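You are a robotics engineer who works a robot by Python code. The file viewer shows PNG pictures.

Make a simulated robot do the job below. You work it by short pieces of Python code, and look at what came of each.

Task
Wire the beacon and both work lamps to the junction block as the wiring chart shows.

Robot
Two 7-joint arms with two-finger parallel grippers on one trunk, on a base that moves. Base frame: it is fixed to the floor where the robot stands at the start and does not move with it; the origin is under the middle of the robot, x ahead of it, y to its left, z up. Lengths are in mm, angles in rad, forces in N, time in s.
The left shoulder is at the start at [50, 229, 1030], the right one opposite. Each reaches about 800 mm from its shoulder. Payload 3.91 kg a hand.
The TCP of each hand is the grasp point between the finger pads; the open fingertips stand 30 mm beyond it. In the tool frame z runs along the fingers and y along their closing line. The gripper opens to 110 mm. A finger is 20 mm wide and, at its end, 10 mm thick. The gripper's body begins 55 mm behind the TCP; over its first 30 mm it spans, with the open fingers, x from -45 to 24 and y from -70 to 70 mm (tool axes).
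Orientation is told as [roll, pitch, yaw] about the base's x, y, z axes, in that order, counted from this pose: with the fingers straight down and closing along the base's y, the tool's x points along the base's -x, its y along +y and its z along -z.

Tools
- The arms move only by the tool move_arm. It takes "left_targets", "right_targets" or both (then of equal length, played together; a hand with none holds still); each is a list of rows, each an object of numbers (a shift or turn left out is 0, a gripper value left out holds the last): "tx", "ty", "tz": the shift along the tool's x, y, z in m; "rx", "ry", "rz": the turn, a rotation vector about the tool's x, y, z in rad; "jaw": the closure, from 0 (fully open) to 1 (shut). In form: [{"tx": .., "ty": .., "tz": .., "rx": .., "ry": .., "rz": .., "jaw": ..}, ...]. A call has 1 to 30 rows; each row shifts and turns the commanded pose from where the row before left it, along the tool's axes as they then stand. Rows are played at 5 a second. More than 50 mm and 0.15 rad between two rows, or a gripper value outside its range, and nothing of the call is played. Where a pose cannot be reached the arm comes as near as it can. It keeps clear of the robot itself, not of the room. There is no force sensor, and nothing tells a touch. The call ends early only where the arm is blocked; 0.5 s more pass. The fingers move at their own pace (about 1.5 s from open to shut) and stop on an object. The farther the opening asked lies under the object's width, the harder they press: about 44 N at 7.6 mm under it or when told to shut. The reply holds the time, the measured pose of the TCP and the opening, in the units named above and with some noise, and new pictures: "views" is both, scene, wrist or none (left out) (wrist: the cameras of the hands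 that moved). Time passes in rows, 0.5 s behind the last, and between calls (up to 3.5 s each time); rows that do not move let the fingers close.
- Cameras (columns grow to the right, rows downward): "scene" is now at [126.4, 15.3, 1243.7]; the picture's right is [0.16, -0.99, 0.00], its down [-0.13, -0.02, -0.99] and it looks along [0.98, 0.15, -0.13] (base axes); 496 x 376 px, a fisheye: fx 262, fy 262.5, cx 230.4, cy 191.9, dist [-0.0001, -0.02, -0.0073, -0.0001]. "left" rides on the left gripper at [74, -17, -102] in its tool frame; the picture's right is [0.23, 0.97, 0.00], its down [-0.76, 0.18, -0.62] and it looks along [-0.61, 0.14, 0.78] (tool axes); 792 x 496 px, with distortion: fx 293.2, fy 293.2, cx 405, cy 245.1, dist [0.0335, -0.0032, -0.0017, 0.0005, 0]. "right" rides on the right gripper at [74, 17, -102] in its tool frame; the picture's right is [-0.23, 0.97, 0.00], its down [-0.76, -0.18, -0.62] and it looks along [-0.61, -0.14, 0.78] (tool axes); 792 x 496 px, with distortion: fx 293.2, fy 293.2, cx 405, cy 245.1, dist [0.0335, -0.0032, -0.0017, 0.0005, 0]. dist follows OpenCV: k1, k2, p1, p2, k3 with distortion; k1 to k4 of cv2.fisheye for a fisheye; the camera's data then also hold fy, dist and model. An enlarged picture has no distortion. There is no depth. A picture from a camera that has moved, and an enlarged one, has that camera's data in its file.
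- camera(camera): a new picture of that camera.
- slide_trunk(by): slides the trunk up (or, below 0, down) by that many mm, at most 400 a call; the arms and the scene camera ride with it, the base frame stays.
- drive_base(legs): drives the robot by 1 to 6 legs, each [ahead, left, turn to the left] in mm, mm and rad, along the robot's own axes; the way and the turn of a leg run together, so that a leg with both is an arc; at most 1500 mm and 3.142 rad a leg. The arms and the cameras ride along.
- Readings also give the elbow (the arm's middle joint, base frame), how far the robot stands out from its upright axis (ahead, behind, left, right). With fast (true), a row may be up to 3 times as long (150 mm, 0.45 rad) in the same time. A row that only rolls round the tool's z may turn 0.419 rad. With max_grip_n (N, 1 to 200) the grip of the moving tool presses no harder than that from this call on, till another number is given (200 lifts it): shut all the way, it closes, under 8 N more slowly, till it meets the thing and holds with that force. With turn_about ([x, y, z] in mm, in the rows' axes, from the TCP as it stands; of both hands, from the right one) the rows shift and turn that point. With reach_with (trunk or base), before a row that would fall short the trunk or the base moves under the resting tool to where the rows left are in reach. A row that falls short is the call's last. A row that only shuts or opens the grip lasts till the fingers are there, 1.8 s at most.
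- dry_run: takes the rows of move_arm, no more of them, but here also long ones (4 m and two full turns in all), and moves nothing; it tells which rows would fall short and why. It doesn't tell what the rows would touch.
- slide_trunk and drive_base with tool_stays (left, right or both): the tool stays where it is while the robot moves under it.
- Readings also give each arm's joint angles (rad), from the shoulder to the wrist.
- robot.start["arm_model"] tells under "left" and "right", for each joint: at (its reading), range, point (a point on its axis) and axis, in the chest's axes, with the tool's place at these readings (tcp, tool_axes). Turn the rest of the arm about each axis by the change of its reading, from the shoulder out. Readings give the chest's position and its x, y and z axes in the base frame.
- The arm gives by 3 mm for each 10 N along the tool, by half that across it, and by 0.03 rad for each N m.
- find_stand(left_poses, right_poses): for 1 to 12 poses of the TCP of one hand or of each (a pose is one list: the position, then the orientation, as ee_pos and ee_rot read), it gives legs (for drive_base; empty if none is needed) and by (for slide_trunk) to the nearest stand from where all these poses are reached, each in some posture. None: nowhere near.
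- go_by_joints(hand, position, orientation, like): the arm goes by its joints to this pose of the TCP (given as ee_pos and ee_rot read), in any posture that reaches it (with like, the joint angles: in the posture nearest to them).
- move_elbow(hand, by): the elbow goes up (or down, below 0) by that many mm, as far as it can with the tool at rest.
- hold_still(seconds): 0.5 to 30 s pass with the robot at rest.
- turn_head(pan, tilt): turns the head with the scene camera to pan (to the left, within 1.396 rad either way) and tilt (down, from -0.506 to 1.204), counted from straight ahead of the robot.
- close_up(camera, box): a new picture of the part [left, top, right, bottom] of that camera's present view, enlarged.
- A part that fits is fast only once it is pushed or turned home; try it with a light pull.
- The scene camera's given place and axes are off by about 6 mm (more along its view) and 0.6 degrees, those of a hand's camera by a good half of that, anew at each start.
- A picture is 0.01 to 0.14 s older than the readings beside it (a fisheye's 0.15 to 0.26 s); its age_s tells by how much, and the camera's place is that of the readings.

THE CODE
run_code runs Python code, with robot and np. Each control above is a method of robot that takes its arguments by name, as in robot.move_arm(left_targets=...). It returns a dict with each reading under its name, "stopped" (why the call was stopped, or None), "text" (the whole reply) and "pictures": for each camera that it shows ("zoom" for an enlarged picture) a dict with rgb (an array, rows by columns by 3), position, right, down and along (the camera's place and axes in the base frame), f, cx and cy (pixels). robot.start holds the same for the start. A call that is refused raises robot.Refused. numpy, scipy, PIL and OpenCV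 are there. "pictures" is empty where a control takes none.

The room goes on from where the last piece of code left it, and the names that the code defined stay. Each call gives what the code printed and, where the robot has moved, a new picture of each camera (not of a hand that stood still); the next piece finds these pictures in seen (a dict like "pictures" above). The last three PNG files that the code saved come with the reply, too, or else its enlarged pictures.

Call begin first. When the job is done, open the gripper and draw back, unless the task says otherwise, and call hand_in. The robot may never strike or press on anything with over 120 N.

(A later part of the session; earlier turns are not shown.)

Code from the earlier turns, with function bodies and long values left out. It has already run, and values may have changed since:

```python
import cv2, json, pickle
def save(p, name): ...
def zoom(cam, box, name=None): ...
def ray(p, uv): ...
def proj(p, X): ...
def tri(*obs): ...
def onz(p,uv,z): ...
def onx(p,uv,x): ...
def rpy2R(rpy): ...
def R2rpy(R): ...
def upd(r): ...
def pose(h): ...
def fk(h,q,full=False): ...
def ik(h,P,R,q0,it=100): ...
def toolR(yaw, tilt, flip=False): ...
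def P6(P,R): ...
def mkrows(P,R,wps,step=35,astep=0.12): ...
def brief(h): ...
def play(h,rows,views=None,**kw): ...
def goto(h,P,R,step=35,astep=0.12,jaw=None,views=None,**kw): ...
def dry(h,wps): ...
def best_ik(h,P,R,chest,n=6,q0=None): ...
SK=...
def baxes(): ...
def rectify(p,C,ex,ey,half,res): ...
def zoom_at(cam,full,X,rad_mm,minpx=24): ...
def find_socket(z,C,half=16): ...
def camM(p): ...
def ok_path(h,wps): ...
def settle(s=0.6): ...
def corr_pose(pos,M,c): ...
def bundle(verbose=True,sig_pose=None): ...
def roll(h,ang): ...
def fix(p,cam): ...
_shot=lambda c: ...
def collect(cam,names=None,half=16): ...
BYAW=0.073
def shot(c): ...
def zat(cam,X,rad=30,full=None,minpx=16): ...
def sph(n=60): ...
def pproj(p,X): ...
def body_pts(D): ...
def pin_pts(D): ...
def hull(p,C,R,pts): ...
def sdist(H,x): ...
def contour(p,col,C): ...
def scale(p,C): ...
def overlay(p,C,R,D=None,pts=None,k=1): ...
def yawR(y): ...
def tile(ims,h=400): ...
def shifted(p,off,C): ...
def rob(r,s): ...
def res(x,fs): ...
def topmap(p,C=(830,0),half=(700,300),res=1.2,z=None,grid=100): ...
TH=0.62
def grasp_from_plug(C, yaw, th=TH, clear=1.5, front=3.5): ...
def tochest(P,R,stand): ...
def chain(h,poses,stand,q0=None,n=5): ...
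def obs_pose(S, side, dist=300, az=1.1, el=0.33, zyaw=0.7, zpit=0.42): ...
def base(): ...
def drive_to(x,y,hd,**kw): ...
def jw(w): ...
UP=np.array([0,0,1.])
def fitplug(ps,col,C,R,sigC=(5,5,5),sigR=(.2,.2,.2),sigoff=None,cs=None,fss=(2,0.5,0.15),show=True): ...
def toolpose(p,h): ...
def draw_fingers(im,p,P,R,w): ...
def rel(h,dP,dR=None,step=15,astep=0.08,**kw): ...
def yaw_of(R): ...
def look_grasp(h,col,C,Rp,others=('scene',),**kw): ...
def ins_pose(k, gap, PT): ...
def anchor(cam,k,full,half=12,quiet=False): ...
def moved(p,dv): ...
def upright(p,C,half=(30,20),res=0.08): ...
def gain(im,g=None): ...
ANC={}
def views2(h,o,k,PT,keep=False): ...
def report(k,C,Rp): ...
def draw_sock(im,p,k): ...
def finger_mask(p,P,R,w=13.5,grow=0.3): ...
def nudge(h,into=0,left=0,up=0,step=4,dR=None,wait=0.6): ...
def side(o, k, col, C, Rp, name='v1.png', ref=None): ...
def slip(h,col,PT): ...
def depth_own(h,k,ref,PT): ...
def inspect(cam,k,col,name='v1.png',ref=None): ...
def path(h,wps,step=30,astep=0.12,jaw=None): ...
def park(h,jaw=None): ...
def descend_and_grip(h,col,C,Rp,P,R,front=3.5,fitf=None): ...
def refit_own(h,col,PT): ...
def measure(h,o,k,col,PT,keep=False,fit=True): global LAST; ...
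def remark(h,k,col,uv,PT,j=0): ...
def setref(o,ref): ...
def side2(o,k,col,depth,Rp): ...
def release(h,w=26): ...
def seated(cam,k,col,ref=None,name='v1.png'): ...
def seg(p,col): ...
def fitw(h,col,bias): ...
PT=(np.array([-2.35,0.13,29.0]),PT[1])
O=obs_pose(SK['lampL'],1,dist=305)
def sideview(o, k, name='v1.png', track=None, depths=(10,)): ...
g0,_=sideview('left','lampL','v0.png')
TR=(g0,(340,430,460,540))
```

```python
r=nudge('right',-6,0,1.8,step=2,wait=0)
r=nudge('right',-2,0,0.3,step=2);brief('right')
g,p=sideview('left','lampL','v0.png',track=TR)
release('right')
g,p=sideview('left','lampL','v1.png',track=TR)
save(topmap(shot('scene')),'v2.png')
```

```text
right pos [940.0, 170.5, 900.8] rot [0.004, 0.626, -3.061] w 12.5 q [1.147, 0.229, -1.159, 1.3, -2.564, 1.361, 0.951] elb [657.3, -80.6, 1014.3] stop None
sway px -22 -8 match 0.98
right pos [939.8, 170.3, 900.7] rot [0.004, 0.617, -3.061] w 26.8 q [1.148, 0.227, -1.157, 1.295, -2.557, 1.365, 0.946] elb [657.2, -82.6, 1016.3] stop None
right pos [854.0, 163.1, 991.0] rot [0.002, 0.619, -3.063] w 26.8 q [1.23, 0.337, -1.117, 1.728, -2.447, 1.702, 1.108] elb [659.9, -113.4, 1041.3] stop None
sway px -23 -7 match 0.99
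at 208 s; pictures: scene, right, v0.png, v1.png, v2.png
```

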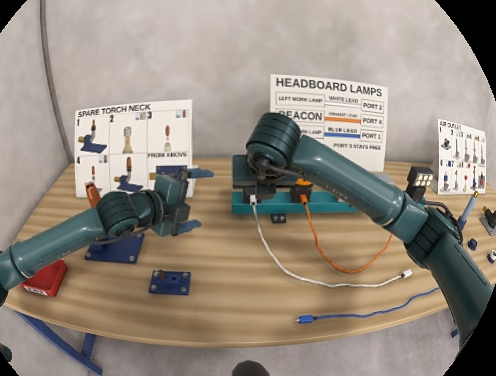

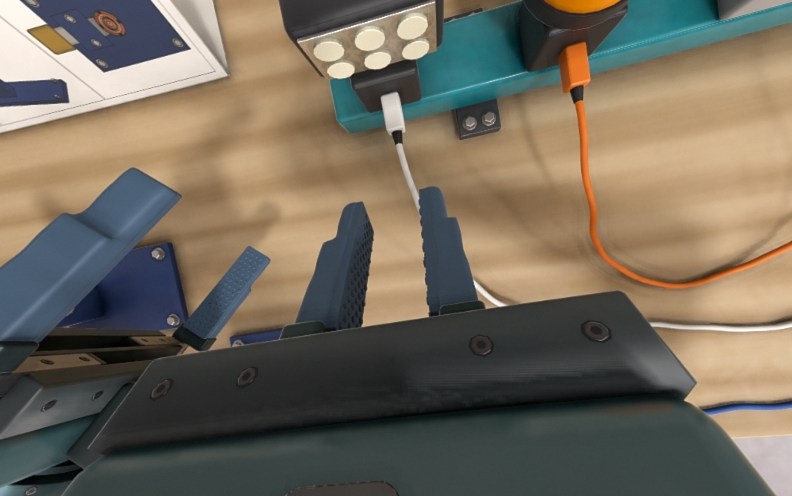

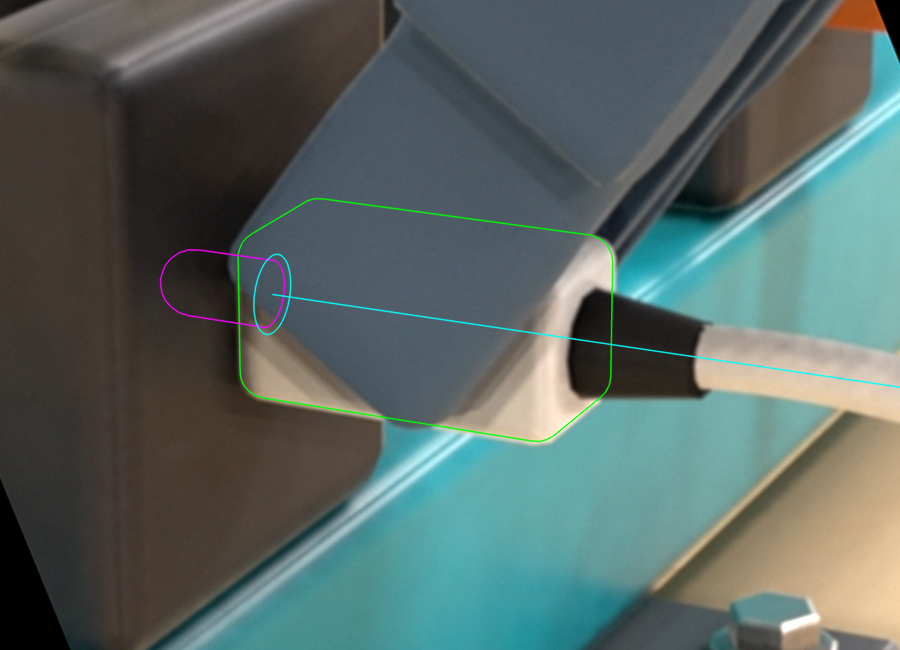

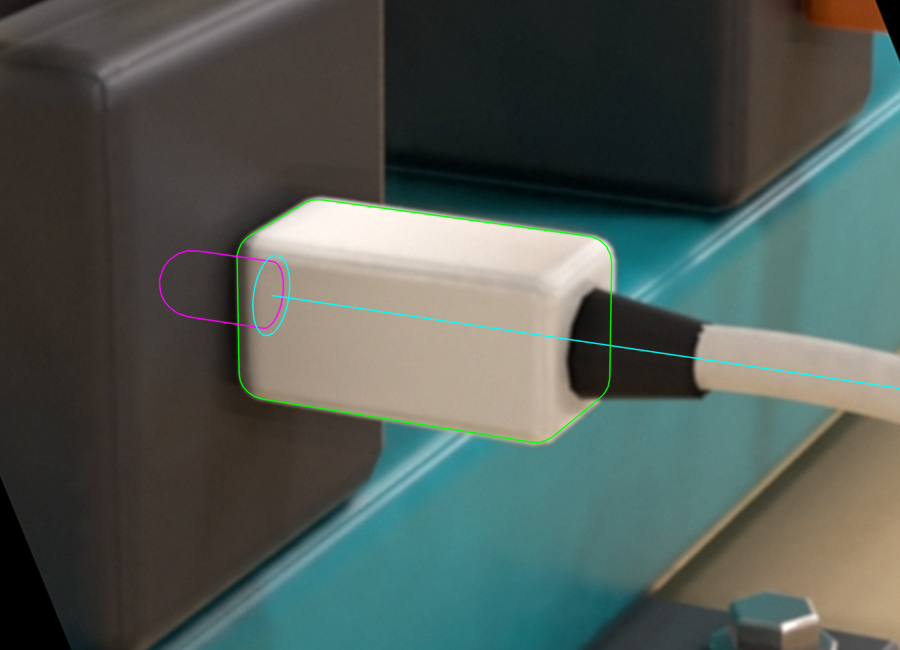

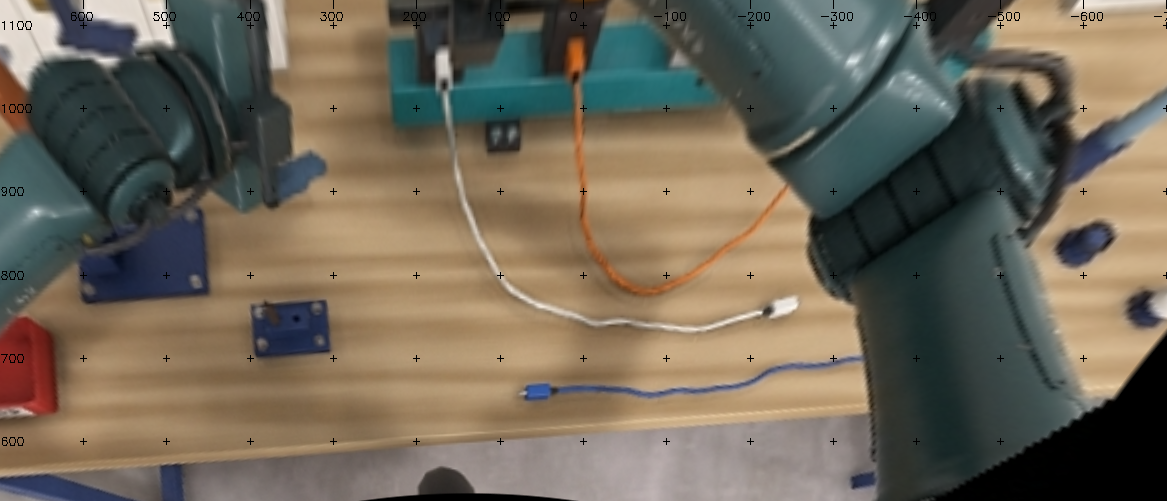

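```python
r=path('left',[(O[0]+[-40,10,70],O[1]),([750,350,1085],O[1])],step=25)
r=park('left');r=park('right',jaw=0.0)
r=drive_to(330,-235,0.073)
F={c:shot(c) for c in ['left','right','scene']}
C=np.array([760,-233,809.3])
ps=[zat(c,C,32,F[c]) for c in F]
for j,p in enumerate(ps): save(p,f'v{j}.png')
```

```text
left pos [749.9, 353.4, 1085.7] rot [1.152, -0.006, -2.205] w 109.8 q [1.159, 1.18, -0.997, 2.328, -2.086, 0.768, 2.149] elb [443.2, 694.7, 1091.9] stop None
left pos [738.6, 440.4, 1073.8] rot [-0.006, 0.557, 3.01] w 109.8 q [1.527, 1.096, -1.143, 2.169, -1.791, 1.539, 0.836] elb [479.4, 687.5, 1133.6] stop None
right pos [769.8, -27.6, 1073.7] rot [-0.003, 0.554, -2.871] w 109.9 q [1.342, 1.059, -0.934, 2.178, -1.836, 1.625, 0.815] elb [554.9, -302.5, 1111.5] stop None
base [ 331.1  -231.3     0.07] [331.0, -233.2, 0.074] stop None
at 220 s; pictures: scene, right, left, v0.png, v1.png, v2.png
```

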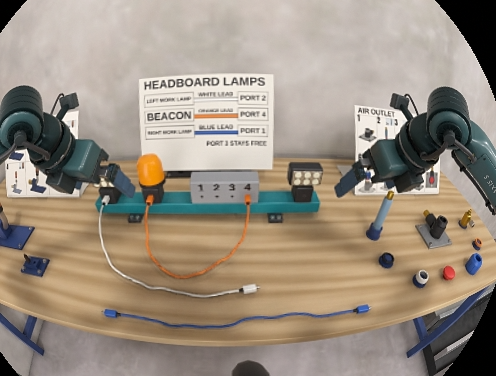

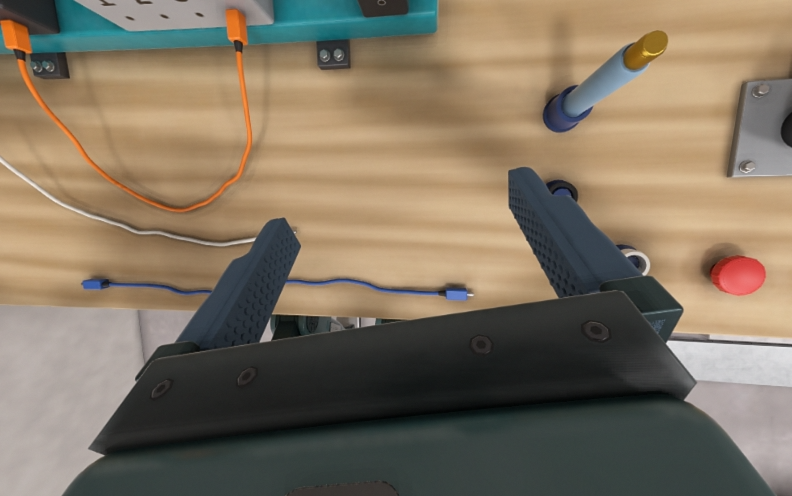

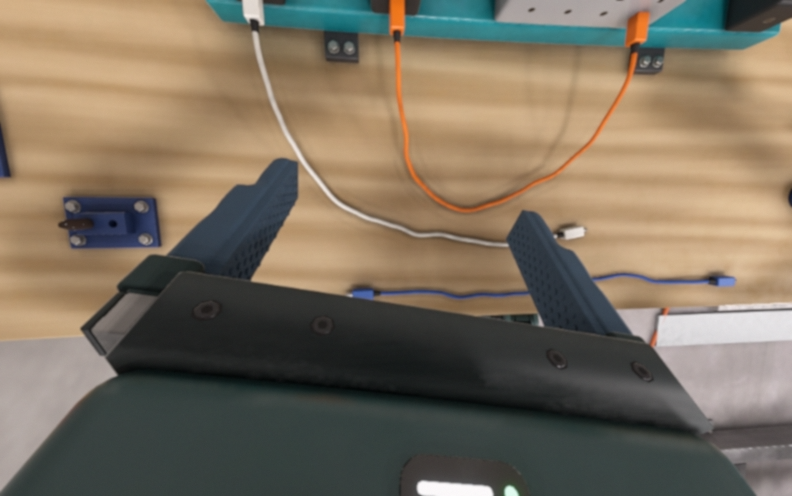

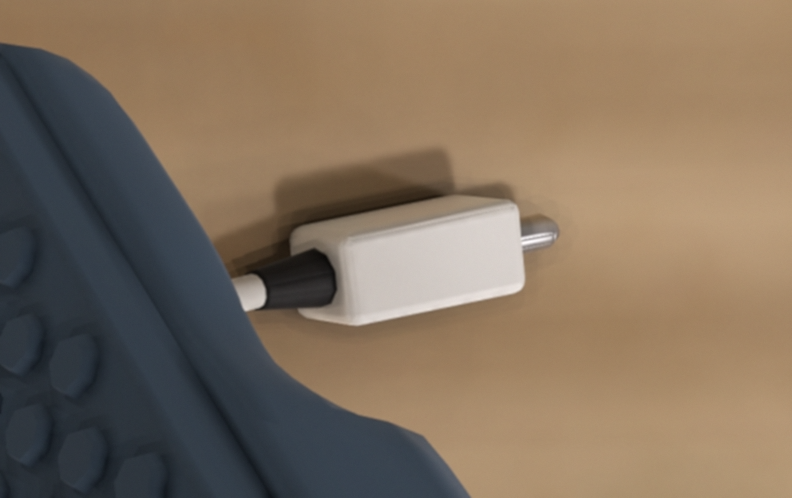

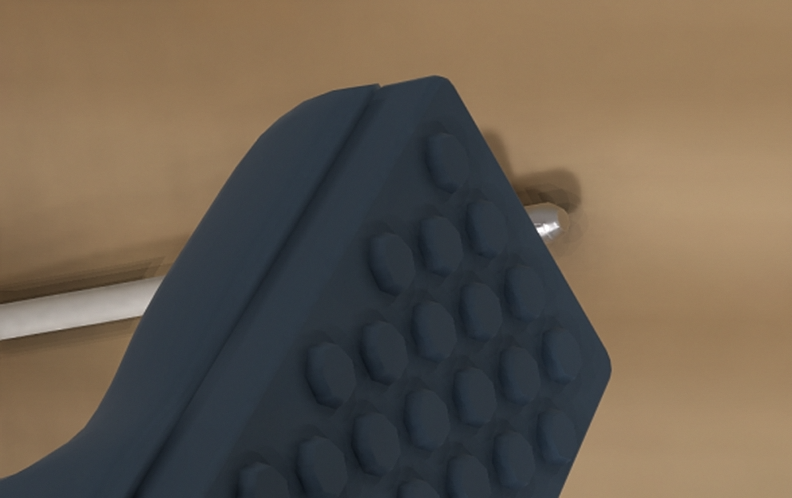

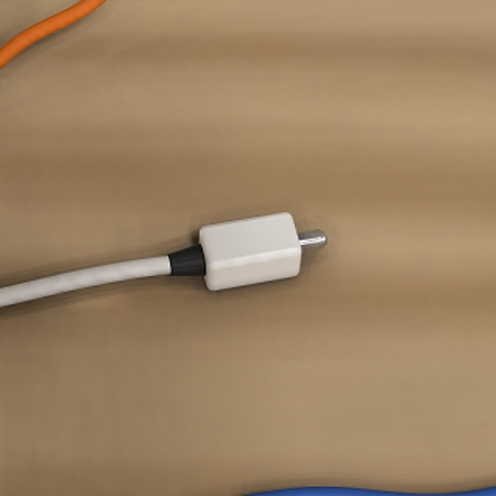

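```python
WT=0.72
C,Rp=fitplug([ps[0],ps[2]],'white',C,yawR(-1.33),sigC=(5,5,.5),sigR=(.03,.03,.2),sigoff=[1,2],show=False)
G=grasp_from_plug(C,yaw_of(Rp));print(G[0])
r=path('left',[(G[0]+[0,80,150],toolR(-0.9,TH,True)),(G[0]+UP*90,G[1])],jaw=jw(28))
r=path('left',[(G[0]+UP*40,G[1])],step=15);settle()
C,Rp,P,R=look_grasp('left','white',C,Rp,sigR=(.02,.02,.2))
print('to go',grasp_from_plug(C,yaw_of(Rp))[0]-P)
```

```text
plug [ 758.07 -234.25  809.43] rpy [-0.011, -0.01, -1.324] offs [ 0.14 -0.45 -0.49  0.37]
[ 754.39 -219.64  834.16]
left pos [753.2, -218.7, 923.6] rot [0.003, 0.619, 1.822] w 28.8 q [1.251, 0.555, -1.377, 1.913, -1.768, 1.063, -0.086] elb [612.9, 166.2, 1048.8] stop None
left pos [755.9, -219.6, 874.5] rot [-0.006, 0.619, 1.809] w 28.8 q [1.164, 0.546, -1.428, 1.864, -1.847, 0.984, -0.136] elb [605.1, 163.3, 1028.5] stop None
plug [ 757.91 -232.95  809.54] rpy [-0.016, -0.006, -1.325] offs [0. 0.]
tcp(cam) [ 754.4  -219.09  874.64] plug in tool [-26.11   0.07  61.32] offset world [  3.51 -13.85 -65.1 ]
to go [ -0.15   0.76 -40.38]
at 225 s; pictures: scene, left, v0.png, v1.png
```

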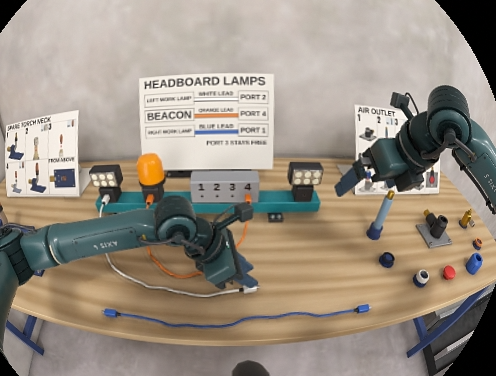

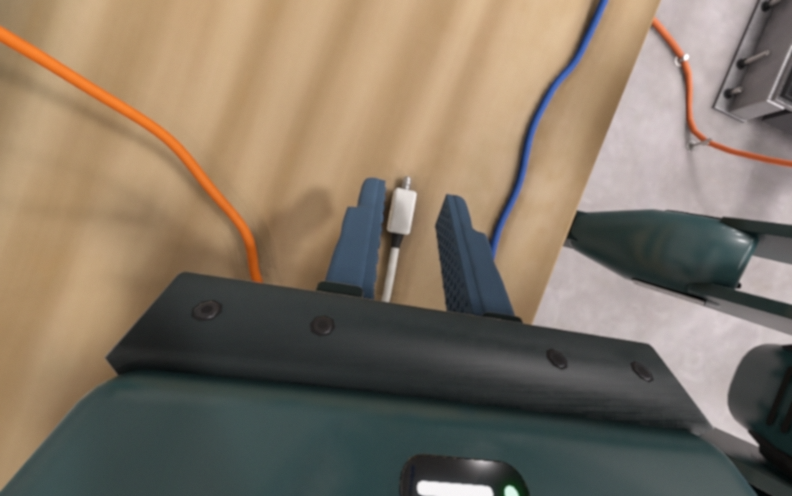

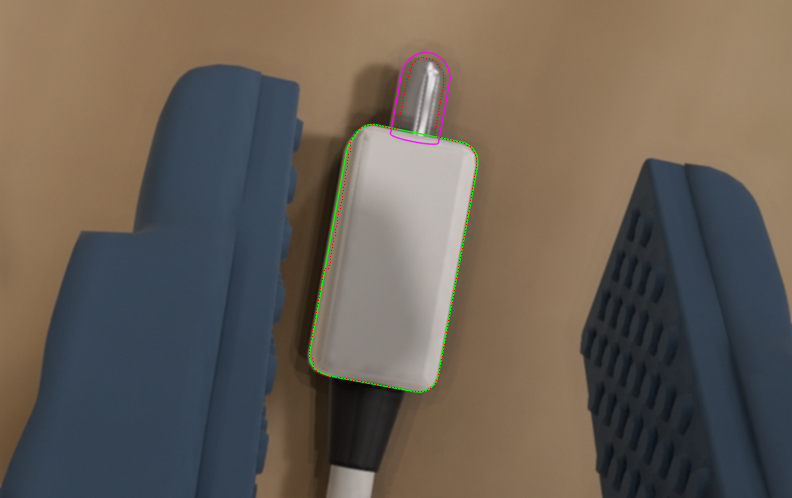

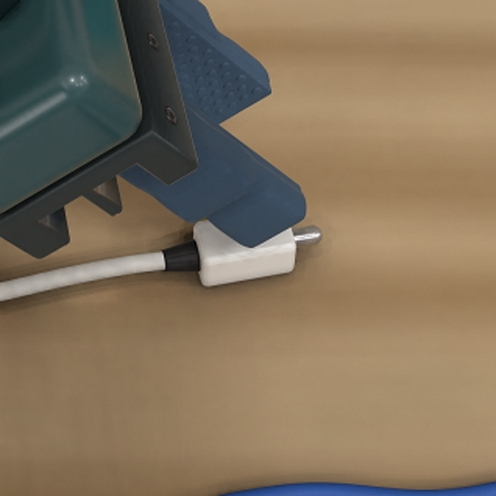

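```python
C=C-UP*0.6
PT=descend_and_grip('left','white',C,Rp,P,R,fitf=fitw('left','white',0.4));print(PT[0])
PT=refit_own('left','white',PT)
```

```text
left pos [755.6, -217.1, 838.1] rot [-0.003, 0.619, 1.821] w 28.8 q [1.112, 0.541, -1.473, 1.822, -1.899, 0.916, -0.152] elb [603.1, 160.0, 1017.4] stop None
plug [ 758.29 -234.02  809.64] rpy [-0.032, -0.006, -1.326] offs [0. 0.]
tcp(cam) [ 754.13 -220.06  839.35] plug in tool [-5.36 -0.52 32.65] offset world [  4.15 -13.96 -29.71]
to go [ 0.44  0.59 -5.61]
plug [ 758.63 -234.05  808.53] rpy [-0.049, -0.007, -1.324] offs [0. 0.]
tcp(cam) [ 755.41 -218.64  832.43] plug in tool [-1.06  0.77 28.59] offset world [  3.21 -15.41 -23.9 ]
left pos [755.6, -218.4, 834.1] rot [-0.003, 0.619, 1.819] w 12.6 q [1.103, 0.541, -1.477, 1.812, -1.902, 0.906, -0.164] elb [599.6, 157.5, 1011.6] stop None
left pos [754.1, -218.9, 858.1] rot [-0.003, 0.619, 1.819] w 12.6 q [1.141, 0.55, -1.45, 1.848, -1.873, 0.949, -0.14] elb [603.6, 161.9, 1023.1] stop None
[-1.1   0.   28.65]
plug [ 759.13 -234.14  834.18] rpy [0.002, -0.0, -1.322] offs [-0. -0.]
plug in tool [-1.21 -0.51 28.59]
at 231 s; pictures: scene, left, v0.png, v1.png
```

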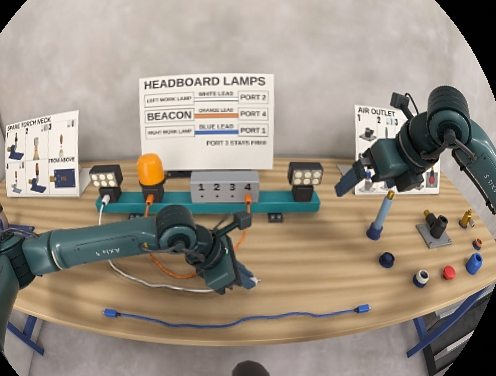

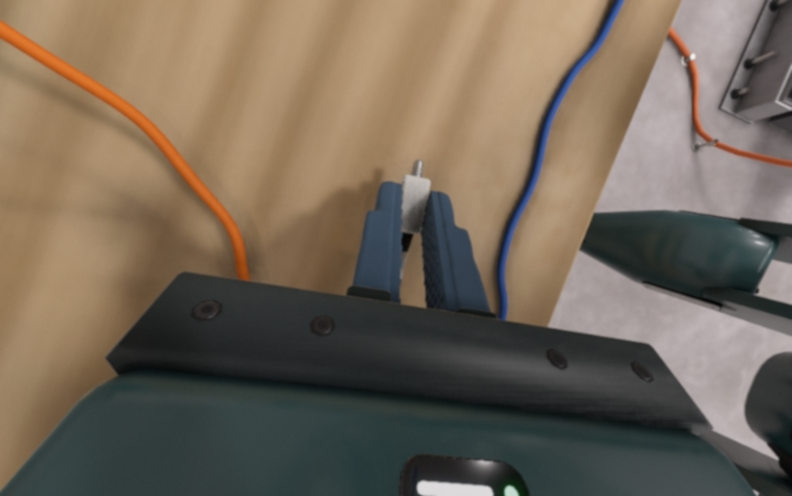

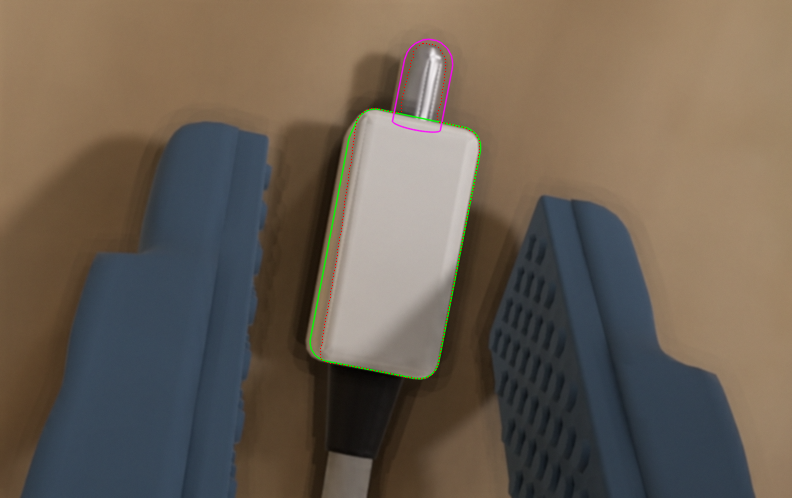

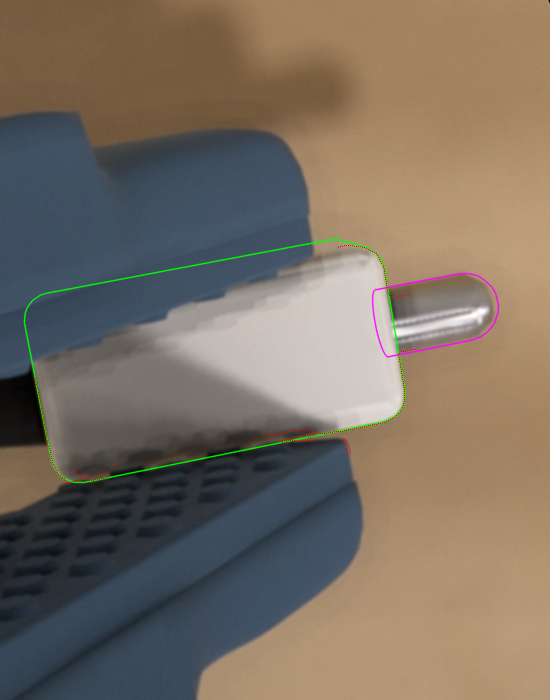

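```python
PT=(np.array([-1.2,-0.35,28.65]),PT[1])
I=ins_pose('p2',25,PT)
r=path('left',[([755,-212,940],toolR(-1.25,TH,True)),([810,-195,950],toolR(-0.75,TH,True)),([885,-158,935],toolR(-0.15,TH,True)),I],step=15,astep=0.08)
O=obs_pose(SK['p2'],-1,dist=320,el=0.36);print(O[0])
r=path('right',[(O[0]+[-40,-30,70],O[1]),O],step=25);settle()
e,C,Rp,PT1=measure('left','right','p2','white',PT,fit=False)
```

```text
left pos [928.4, -146.8, 898.5] rot [0.002, 0.617, -3.066] w 12.6 q [1.267, 0.295, -1.393, 1.428, -2.429, 1.34, 1.161] elb [644.8, 91.3, 1046.0] stop None
[ 894.23 -295.84  962.83]
right pos [895.5, -294.4, 962.7] rot [-1.148, 0.001, 2.344] w 109.9 q [0.77, 0.747, -0.855, 1.897, -2.325, 0.696, 1.831] elb [587.7, -642.9, 972.7] stop None
  left p2 score 0.91 r 3.25 rms 0.05 seen-known [ 0.02 -0.28  0.27]
  right p2 score 0.91 r 3.25 rms 0.04 seen-known [ 0.   -0.05  0.98]
by own camera and grip:
TIP: into -23.32 left 0.05 up -1.06 | roll -0.001 pitch(down) 0.002 yaw 0.002
at 241 s; pictures: scene, right, left, v0.png, v1.png
```

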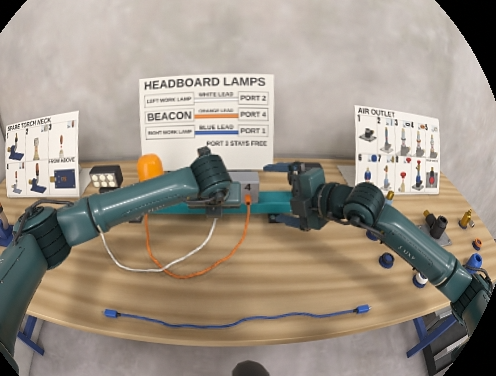

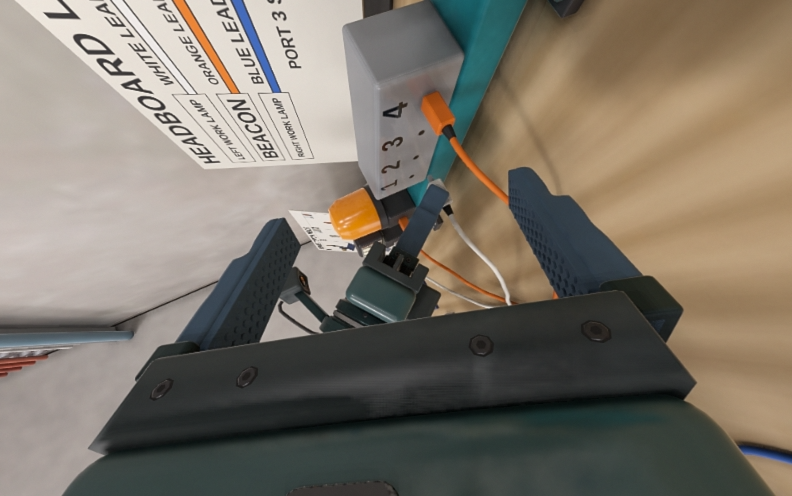

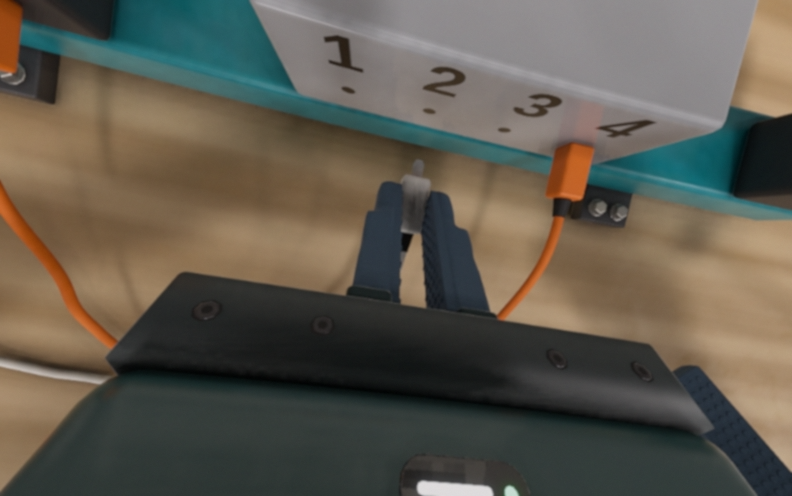

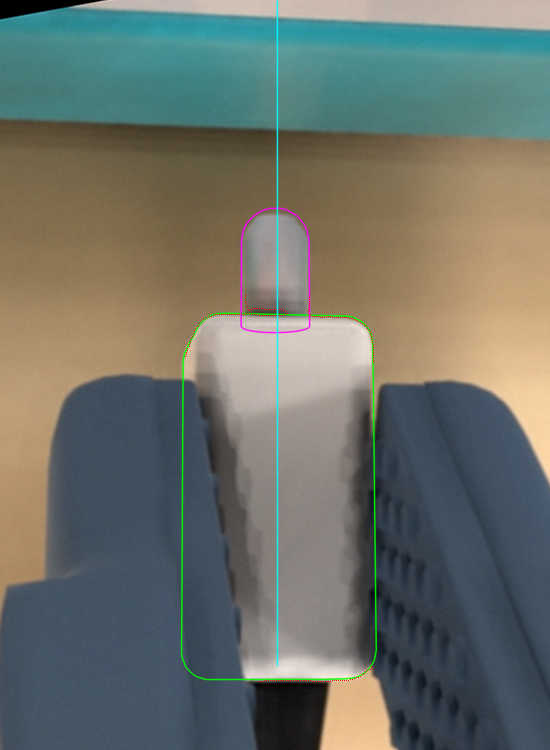

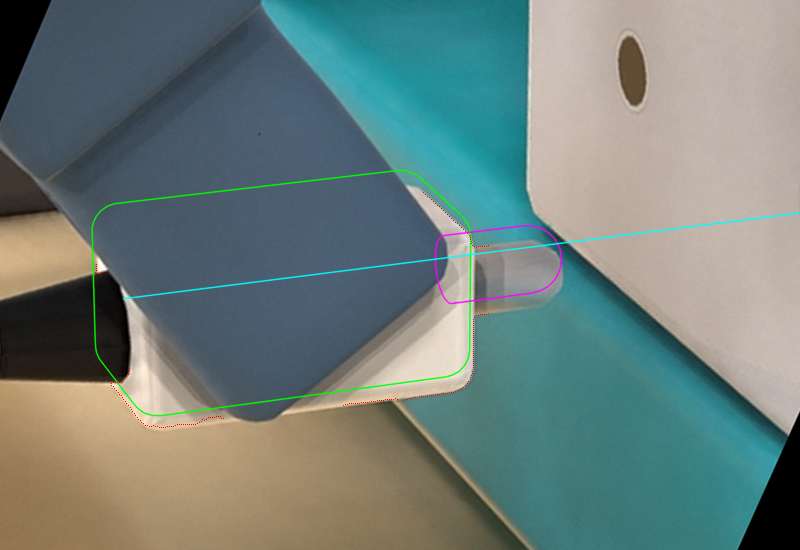

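```python
r=nudge('left',19,0,2.3);brief('left')
e,C,Rp,PT1=measure('left','right','p2','white',PT,fit=True)
```

```text
left pos [947.6, -146.0, 900.6] rot [0.002, 0.617, -3.066] w 12.6 q [1.279, 0.265, -1.386, 1.337, -2.414, 1.304, 1.11] elb [651.7, 80.9, 1051.8] stop None
  left p2 score 0.88 r 3.17 rms 0.06 seen-known [ 0.04 -0.56  2.71]
  right p2 score 0.92 r 3.25 rms 0.04 seen-known [-0.    0.05  0.98]
by own camera and grip:
TIP: into -4.37 left 0.20 up 0.94 | roll -0.002 pitch(down) 0.002 yaw 0.001
plug [ 962.24 -144.54  876.65] rpy [-0.001, 0.001, 0.074] offs [ 0. -0. -0.  0.]
TIP: into -4.41 left 0.13 up 0.46 | roll -0.001 pitch(down) 0.001 yaw 0.001
plug in tool [-1.53 -0.28 29.05]
at 243 s; pictures: scene, left, v0.png, v1.png
```

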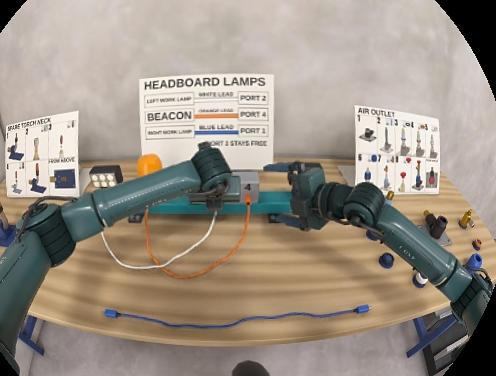

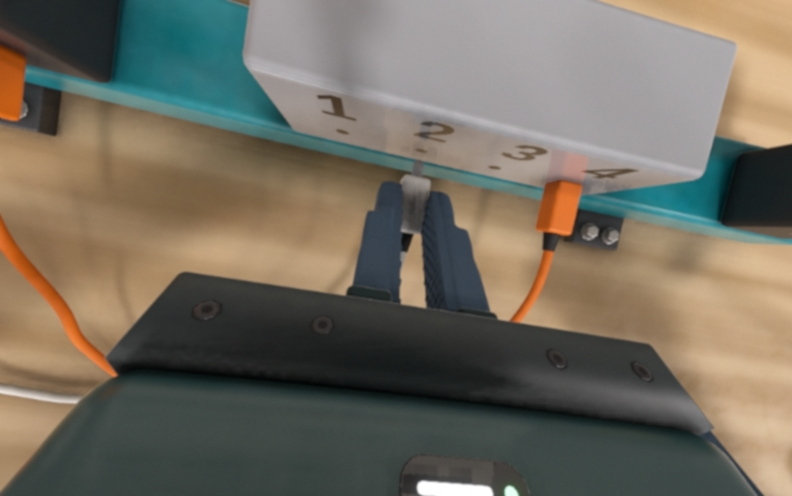

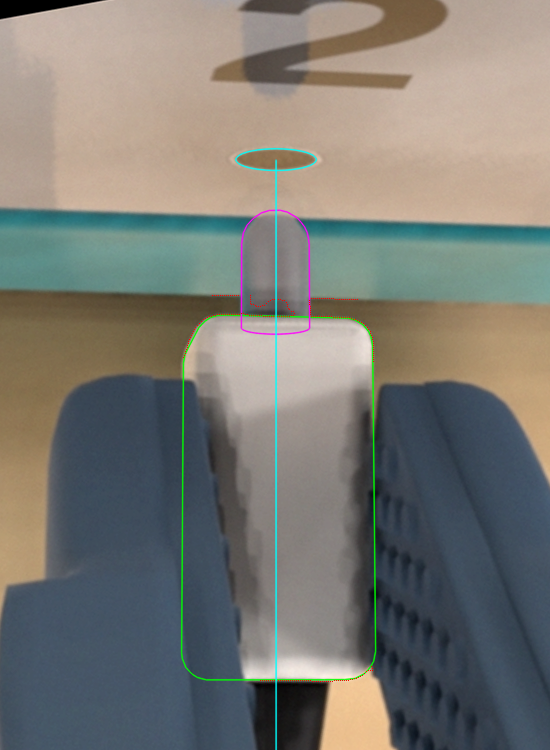

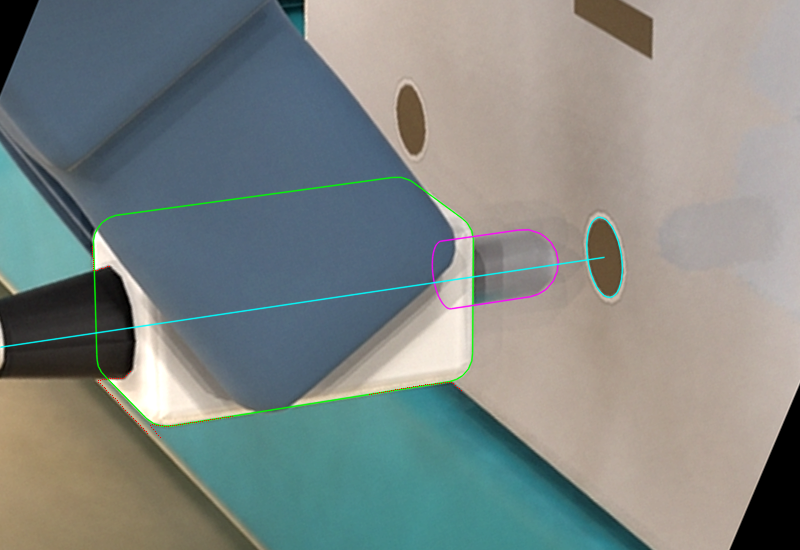

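```python
PT=(np.array([-1.5,-0.3,29.0]),PT[1])
g0,_=sideview('right','p2','v0.png')
r=nudge('left',5.5,-0.1,-0.35,step=1.5,wait=0)
r=nudge('left',5,0,-0.5,step=1.5);brief('left')
depth_own('left','p2','p3',PT)
g,p=sideview('right','p2','v1.png',depths=(4,))
```

```text
left pos [955.1, -144.2, 901.7] rot [0.002, 0.611, -3.066] w 12.6 q [1.285, 0.244, -1.382, 1.281, -2.4, 1.288, 1.08] elb [653.3, 75.7, 1054.5] stop None
TIP: into 4.05 left -0.08 up -0.10 | roll -0.002 pitch(down) 0.010 yaw 0.003
at 246 s; pictures: scene, left, v0.png, v1.png
```

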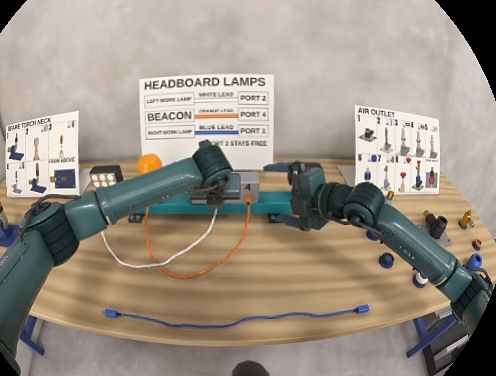

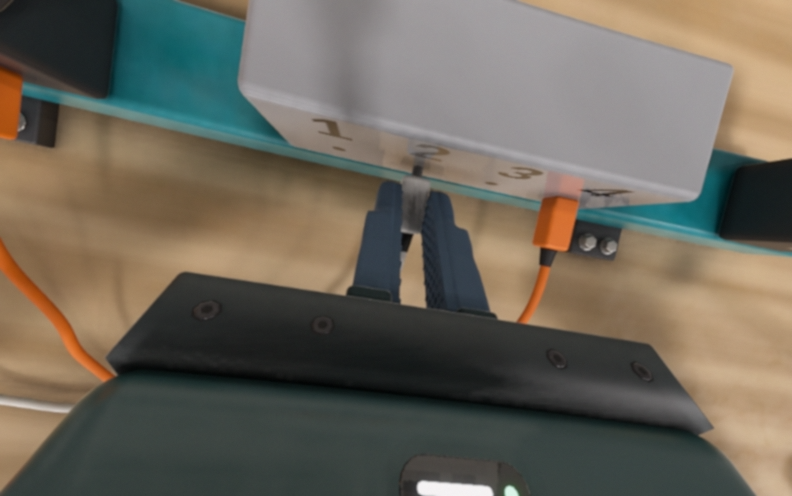

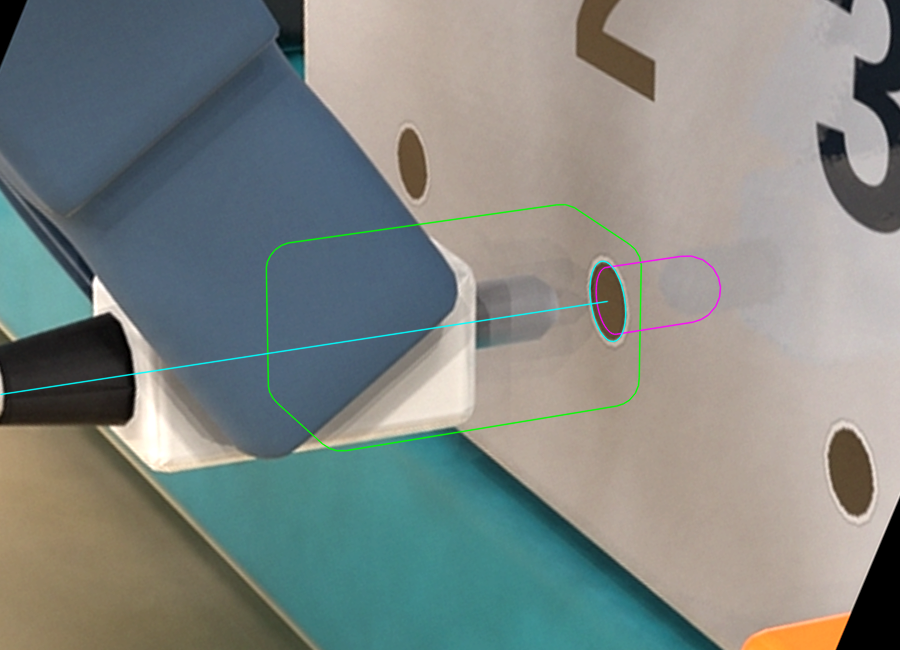

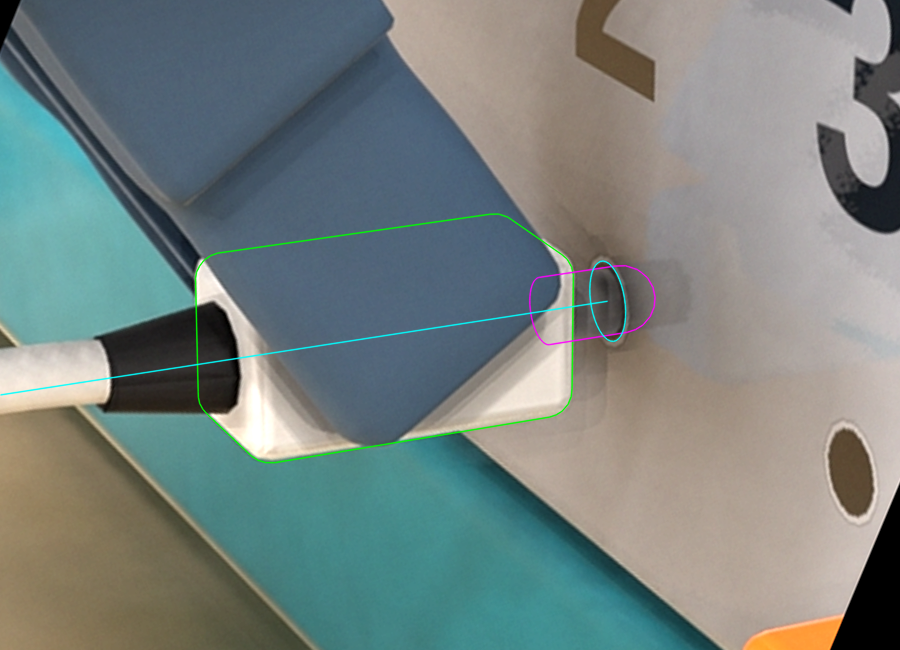

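```python
TR=(g0,(810,410,890,535))
r=nudge('left',9,0,-1.3,step=1.5);brief('left');depth_own('left','p2','p3',PT)
g,p=sideview('right','p2','v0.png',track=TR)
r=nudge('left',1.5,0,-0.2,step=1.5);brief('left');depth_own('left','p2','p3',PT)
g,p=sideview('right','p2','v1.png',track=TR)
```

```text
left pos [961.5, -146.7, 901.6] rot [0.0, 0.609, -3.067] w 12.6 q [1.29, 0.229, -1.379, 1.239, -2.393, 1.274, 1.058] elb [655.6, 71.6, 1053.5] stop None
TIP: into 10.12 left -0.11 up -0.11 | roll 0.001 pitch(down) 0.011 yaw 0.004
sway px -2 13 match 0.94
left pos [961.6, -146.8, 901.8] rot [0.0, 0.605, -3.067] w 12.6 q [1.29, 0.225, -1.379, 1.232, -2.388, 1.274, 1.054] elb [656.2, 74.4, 1052.8] stop None
TIP: into 10.16 left -0.14 up -0.14 | roll 0.002 pitch(down) 0.015 yaw 0.004
sway px -1 13 match 0.83
at 249 s; pictures: scene, left, v0.png, v1.png
```

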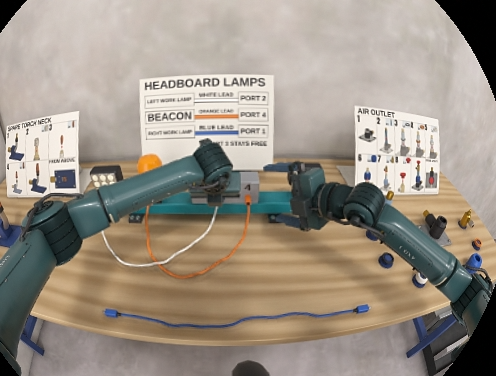

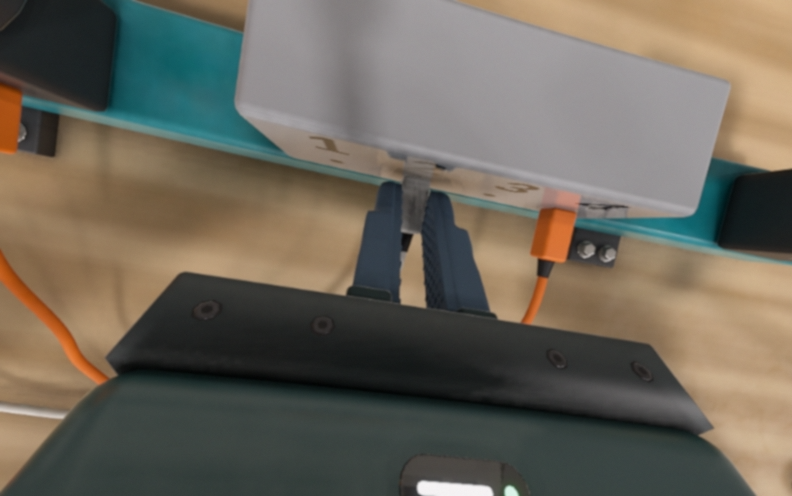

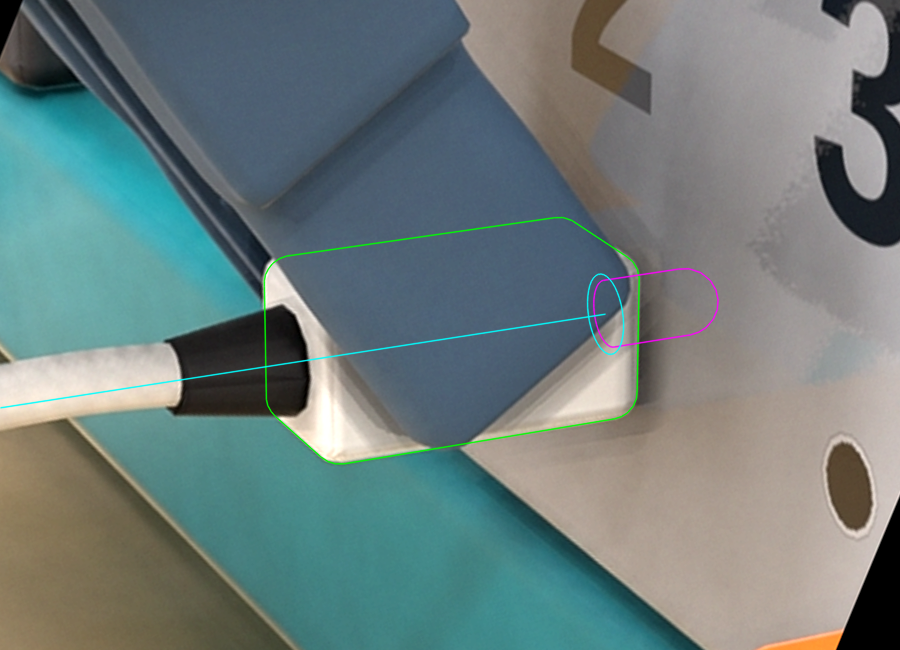

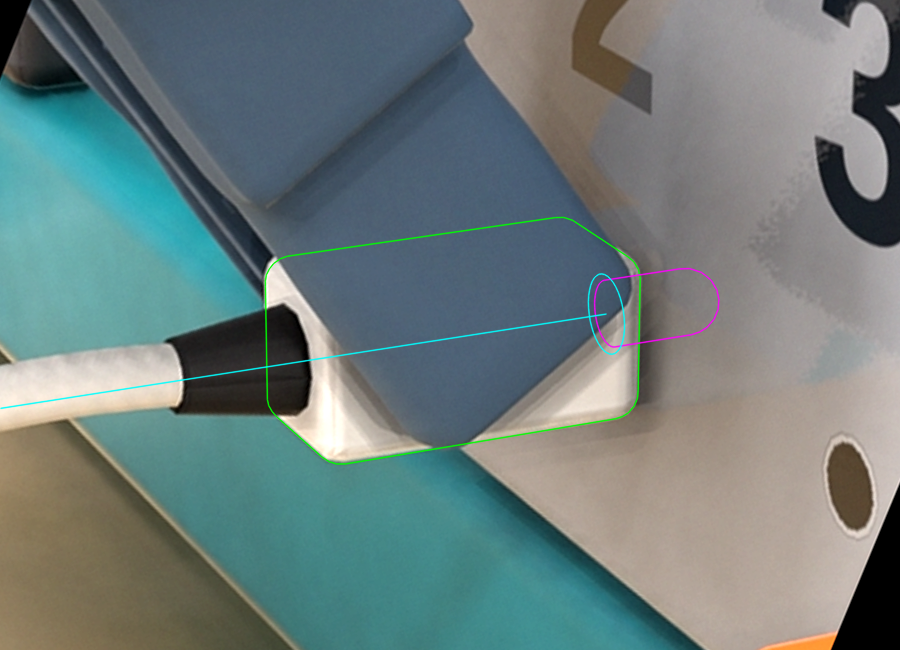

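```python
r=nudge('left',-6,0,1.8,step=2,wait=0)
r=nudge('left',-2.3,0,0.3,step=2);brief('left');depth_own('left','p2','p3',PT)
release('left')
g,p=sideview('right','p2','v1.png',track=TR)
r=park('right');r=park('left')
save(topmap(shot('scene')),'v2.png')
```

```text
left pos [961.2, -146.6, 901.3] rot [0.004, 0.62, -3.064] w 12.6 q [1.286, 0.237, -1.381, 1.26, -2.405, 1.271, 1.072] elb [655.4, 72.7, 1052.8] stop None
TIP: into 10.14 left -0.12 up -0.02 | roll -0.001 pitch(down) 0.002 yaw 0.002
left pos [961.3, -146.5, 901.3] rot [0.003, 0.619, -3.067] w 25.5 q [1.286, 0.237, -1.381, 1.258, -2.403, 1.271, 1.068] elb [655.4, 72.7, 1052.8] stop None
left pos [877.2, -152.3, 989.9] rot [0.005, 0.62, -3.066] w 25.5 q [1.377, 0.358, -1.307, 1.698, -2.323, 1.592, 1.232] elb [650.6, 110.8, 1084.0] stop None
sway px 10 -19 match 0.32
right pos [794.8, -434.2, 1072.8] rot [-0.001, 0.555, -2.868] w 109.9 q [1.335, 1.059, -0.939, 2.178, -1.848, 1.618, 0.812] elb [578.3, -707.7, 1113.6] stop None
left pos [762.2, 35.5, 1076.3] rot [0.002, 0.56, 3.012] w 25.5 q [1.368, 1.065, -0.939, 2.173, -1.82, 1.628, 0.808] elb [507.9, 275.1, 1111.2] stop None
at 263 s; pictures: scene, right, left, v1.png, v2.png
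```

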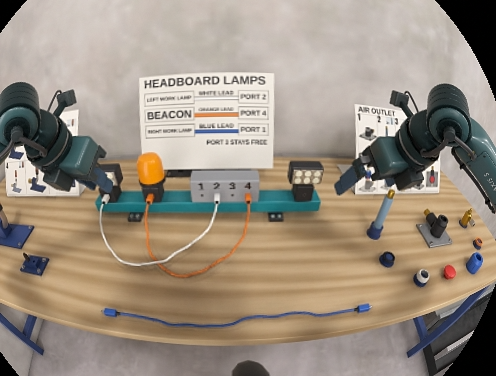

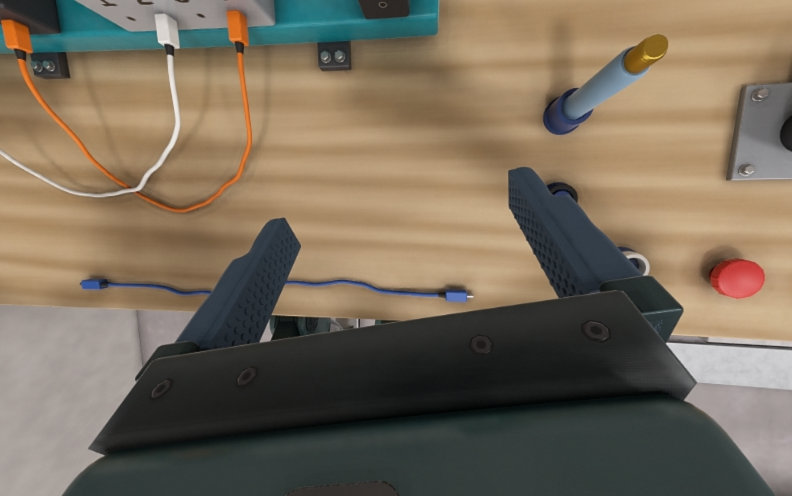

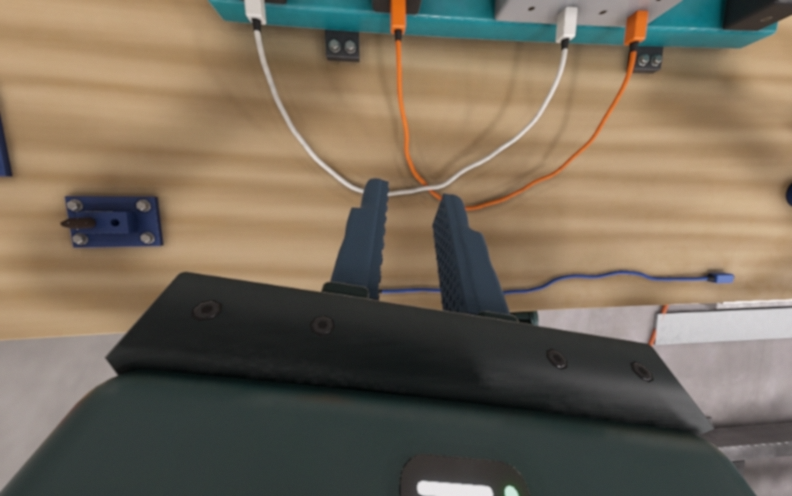

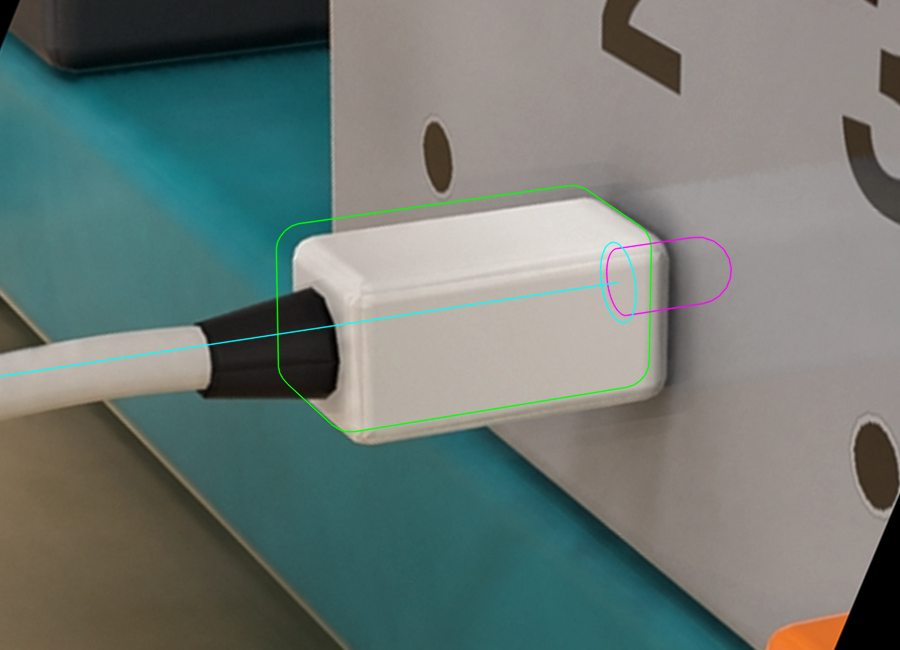

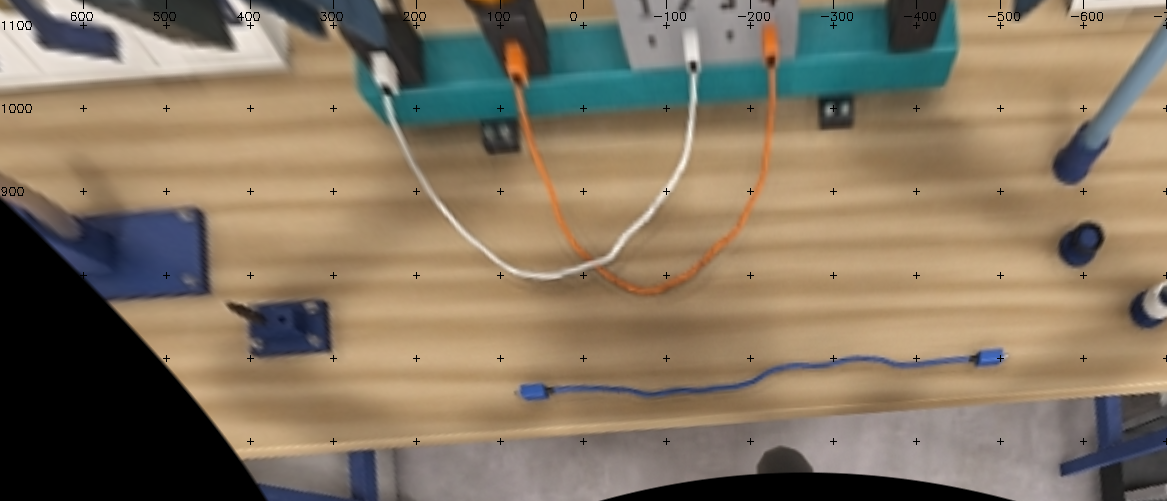

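```python
r=drive_to(320,-75,0.073)
F={c:shot(c) for c in ['left','right','scene']}
C=np.array([659,56,809.3])
ps=[zat(c,C,32,F[c]) for c in F]
for j,p in enumerate(ps): save(p,f'v{j}.png')
```

```text
base [319.8  -76.6    0.07] [316.9, -78.4, 0.076] stop None
at 265 s; pictures: scene, right, left, v0.png, v1.png, v2.png
```

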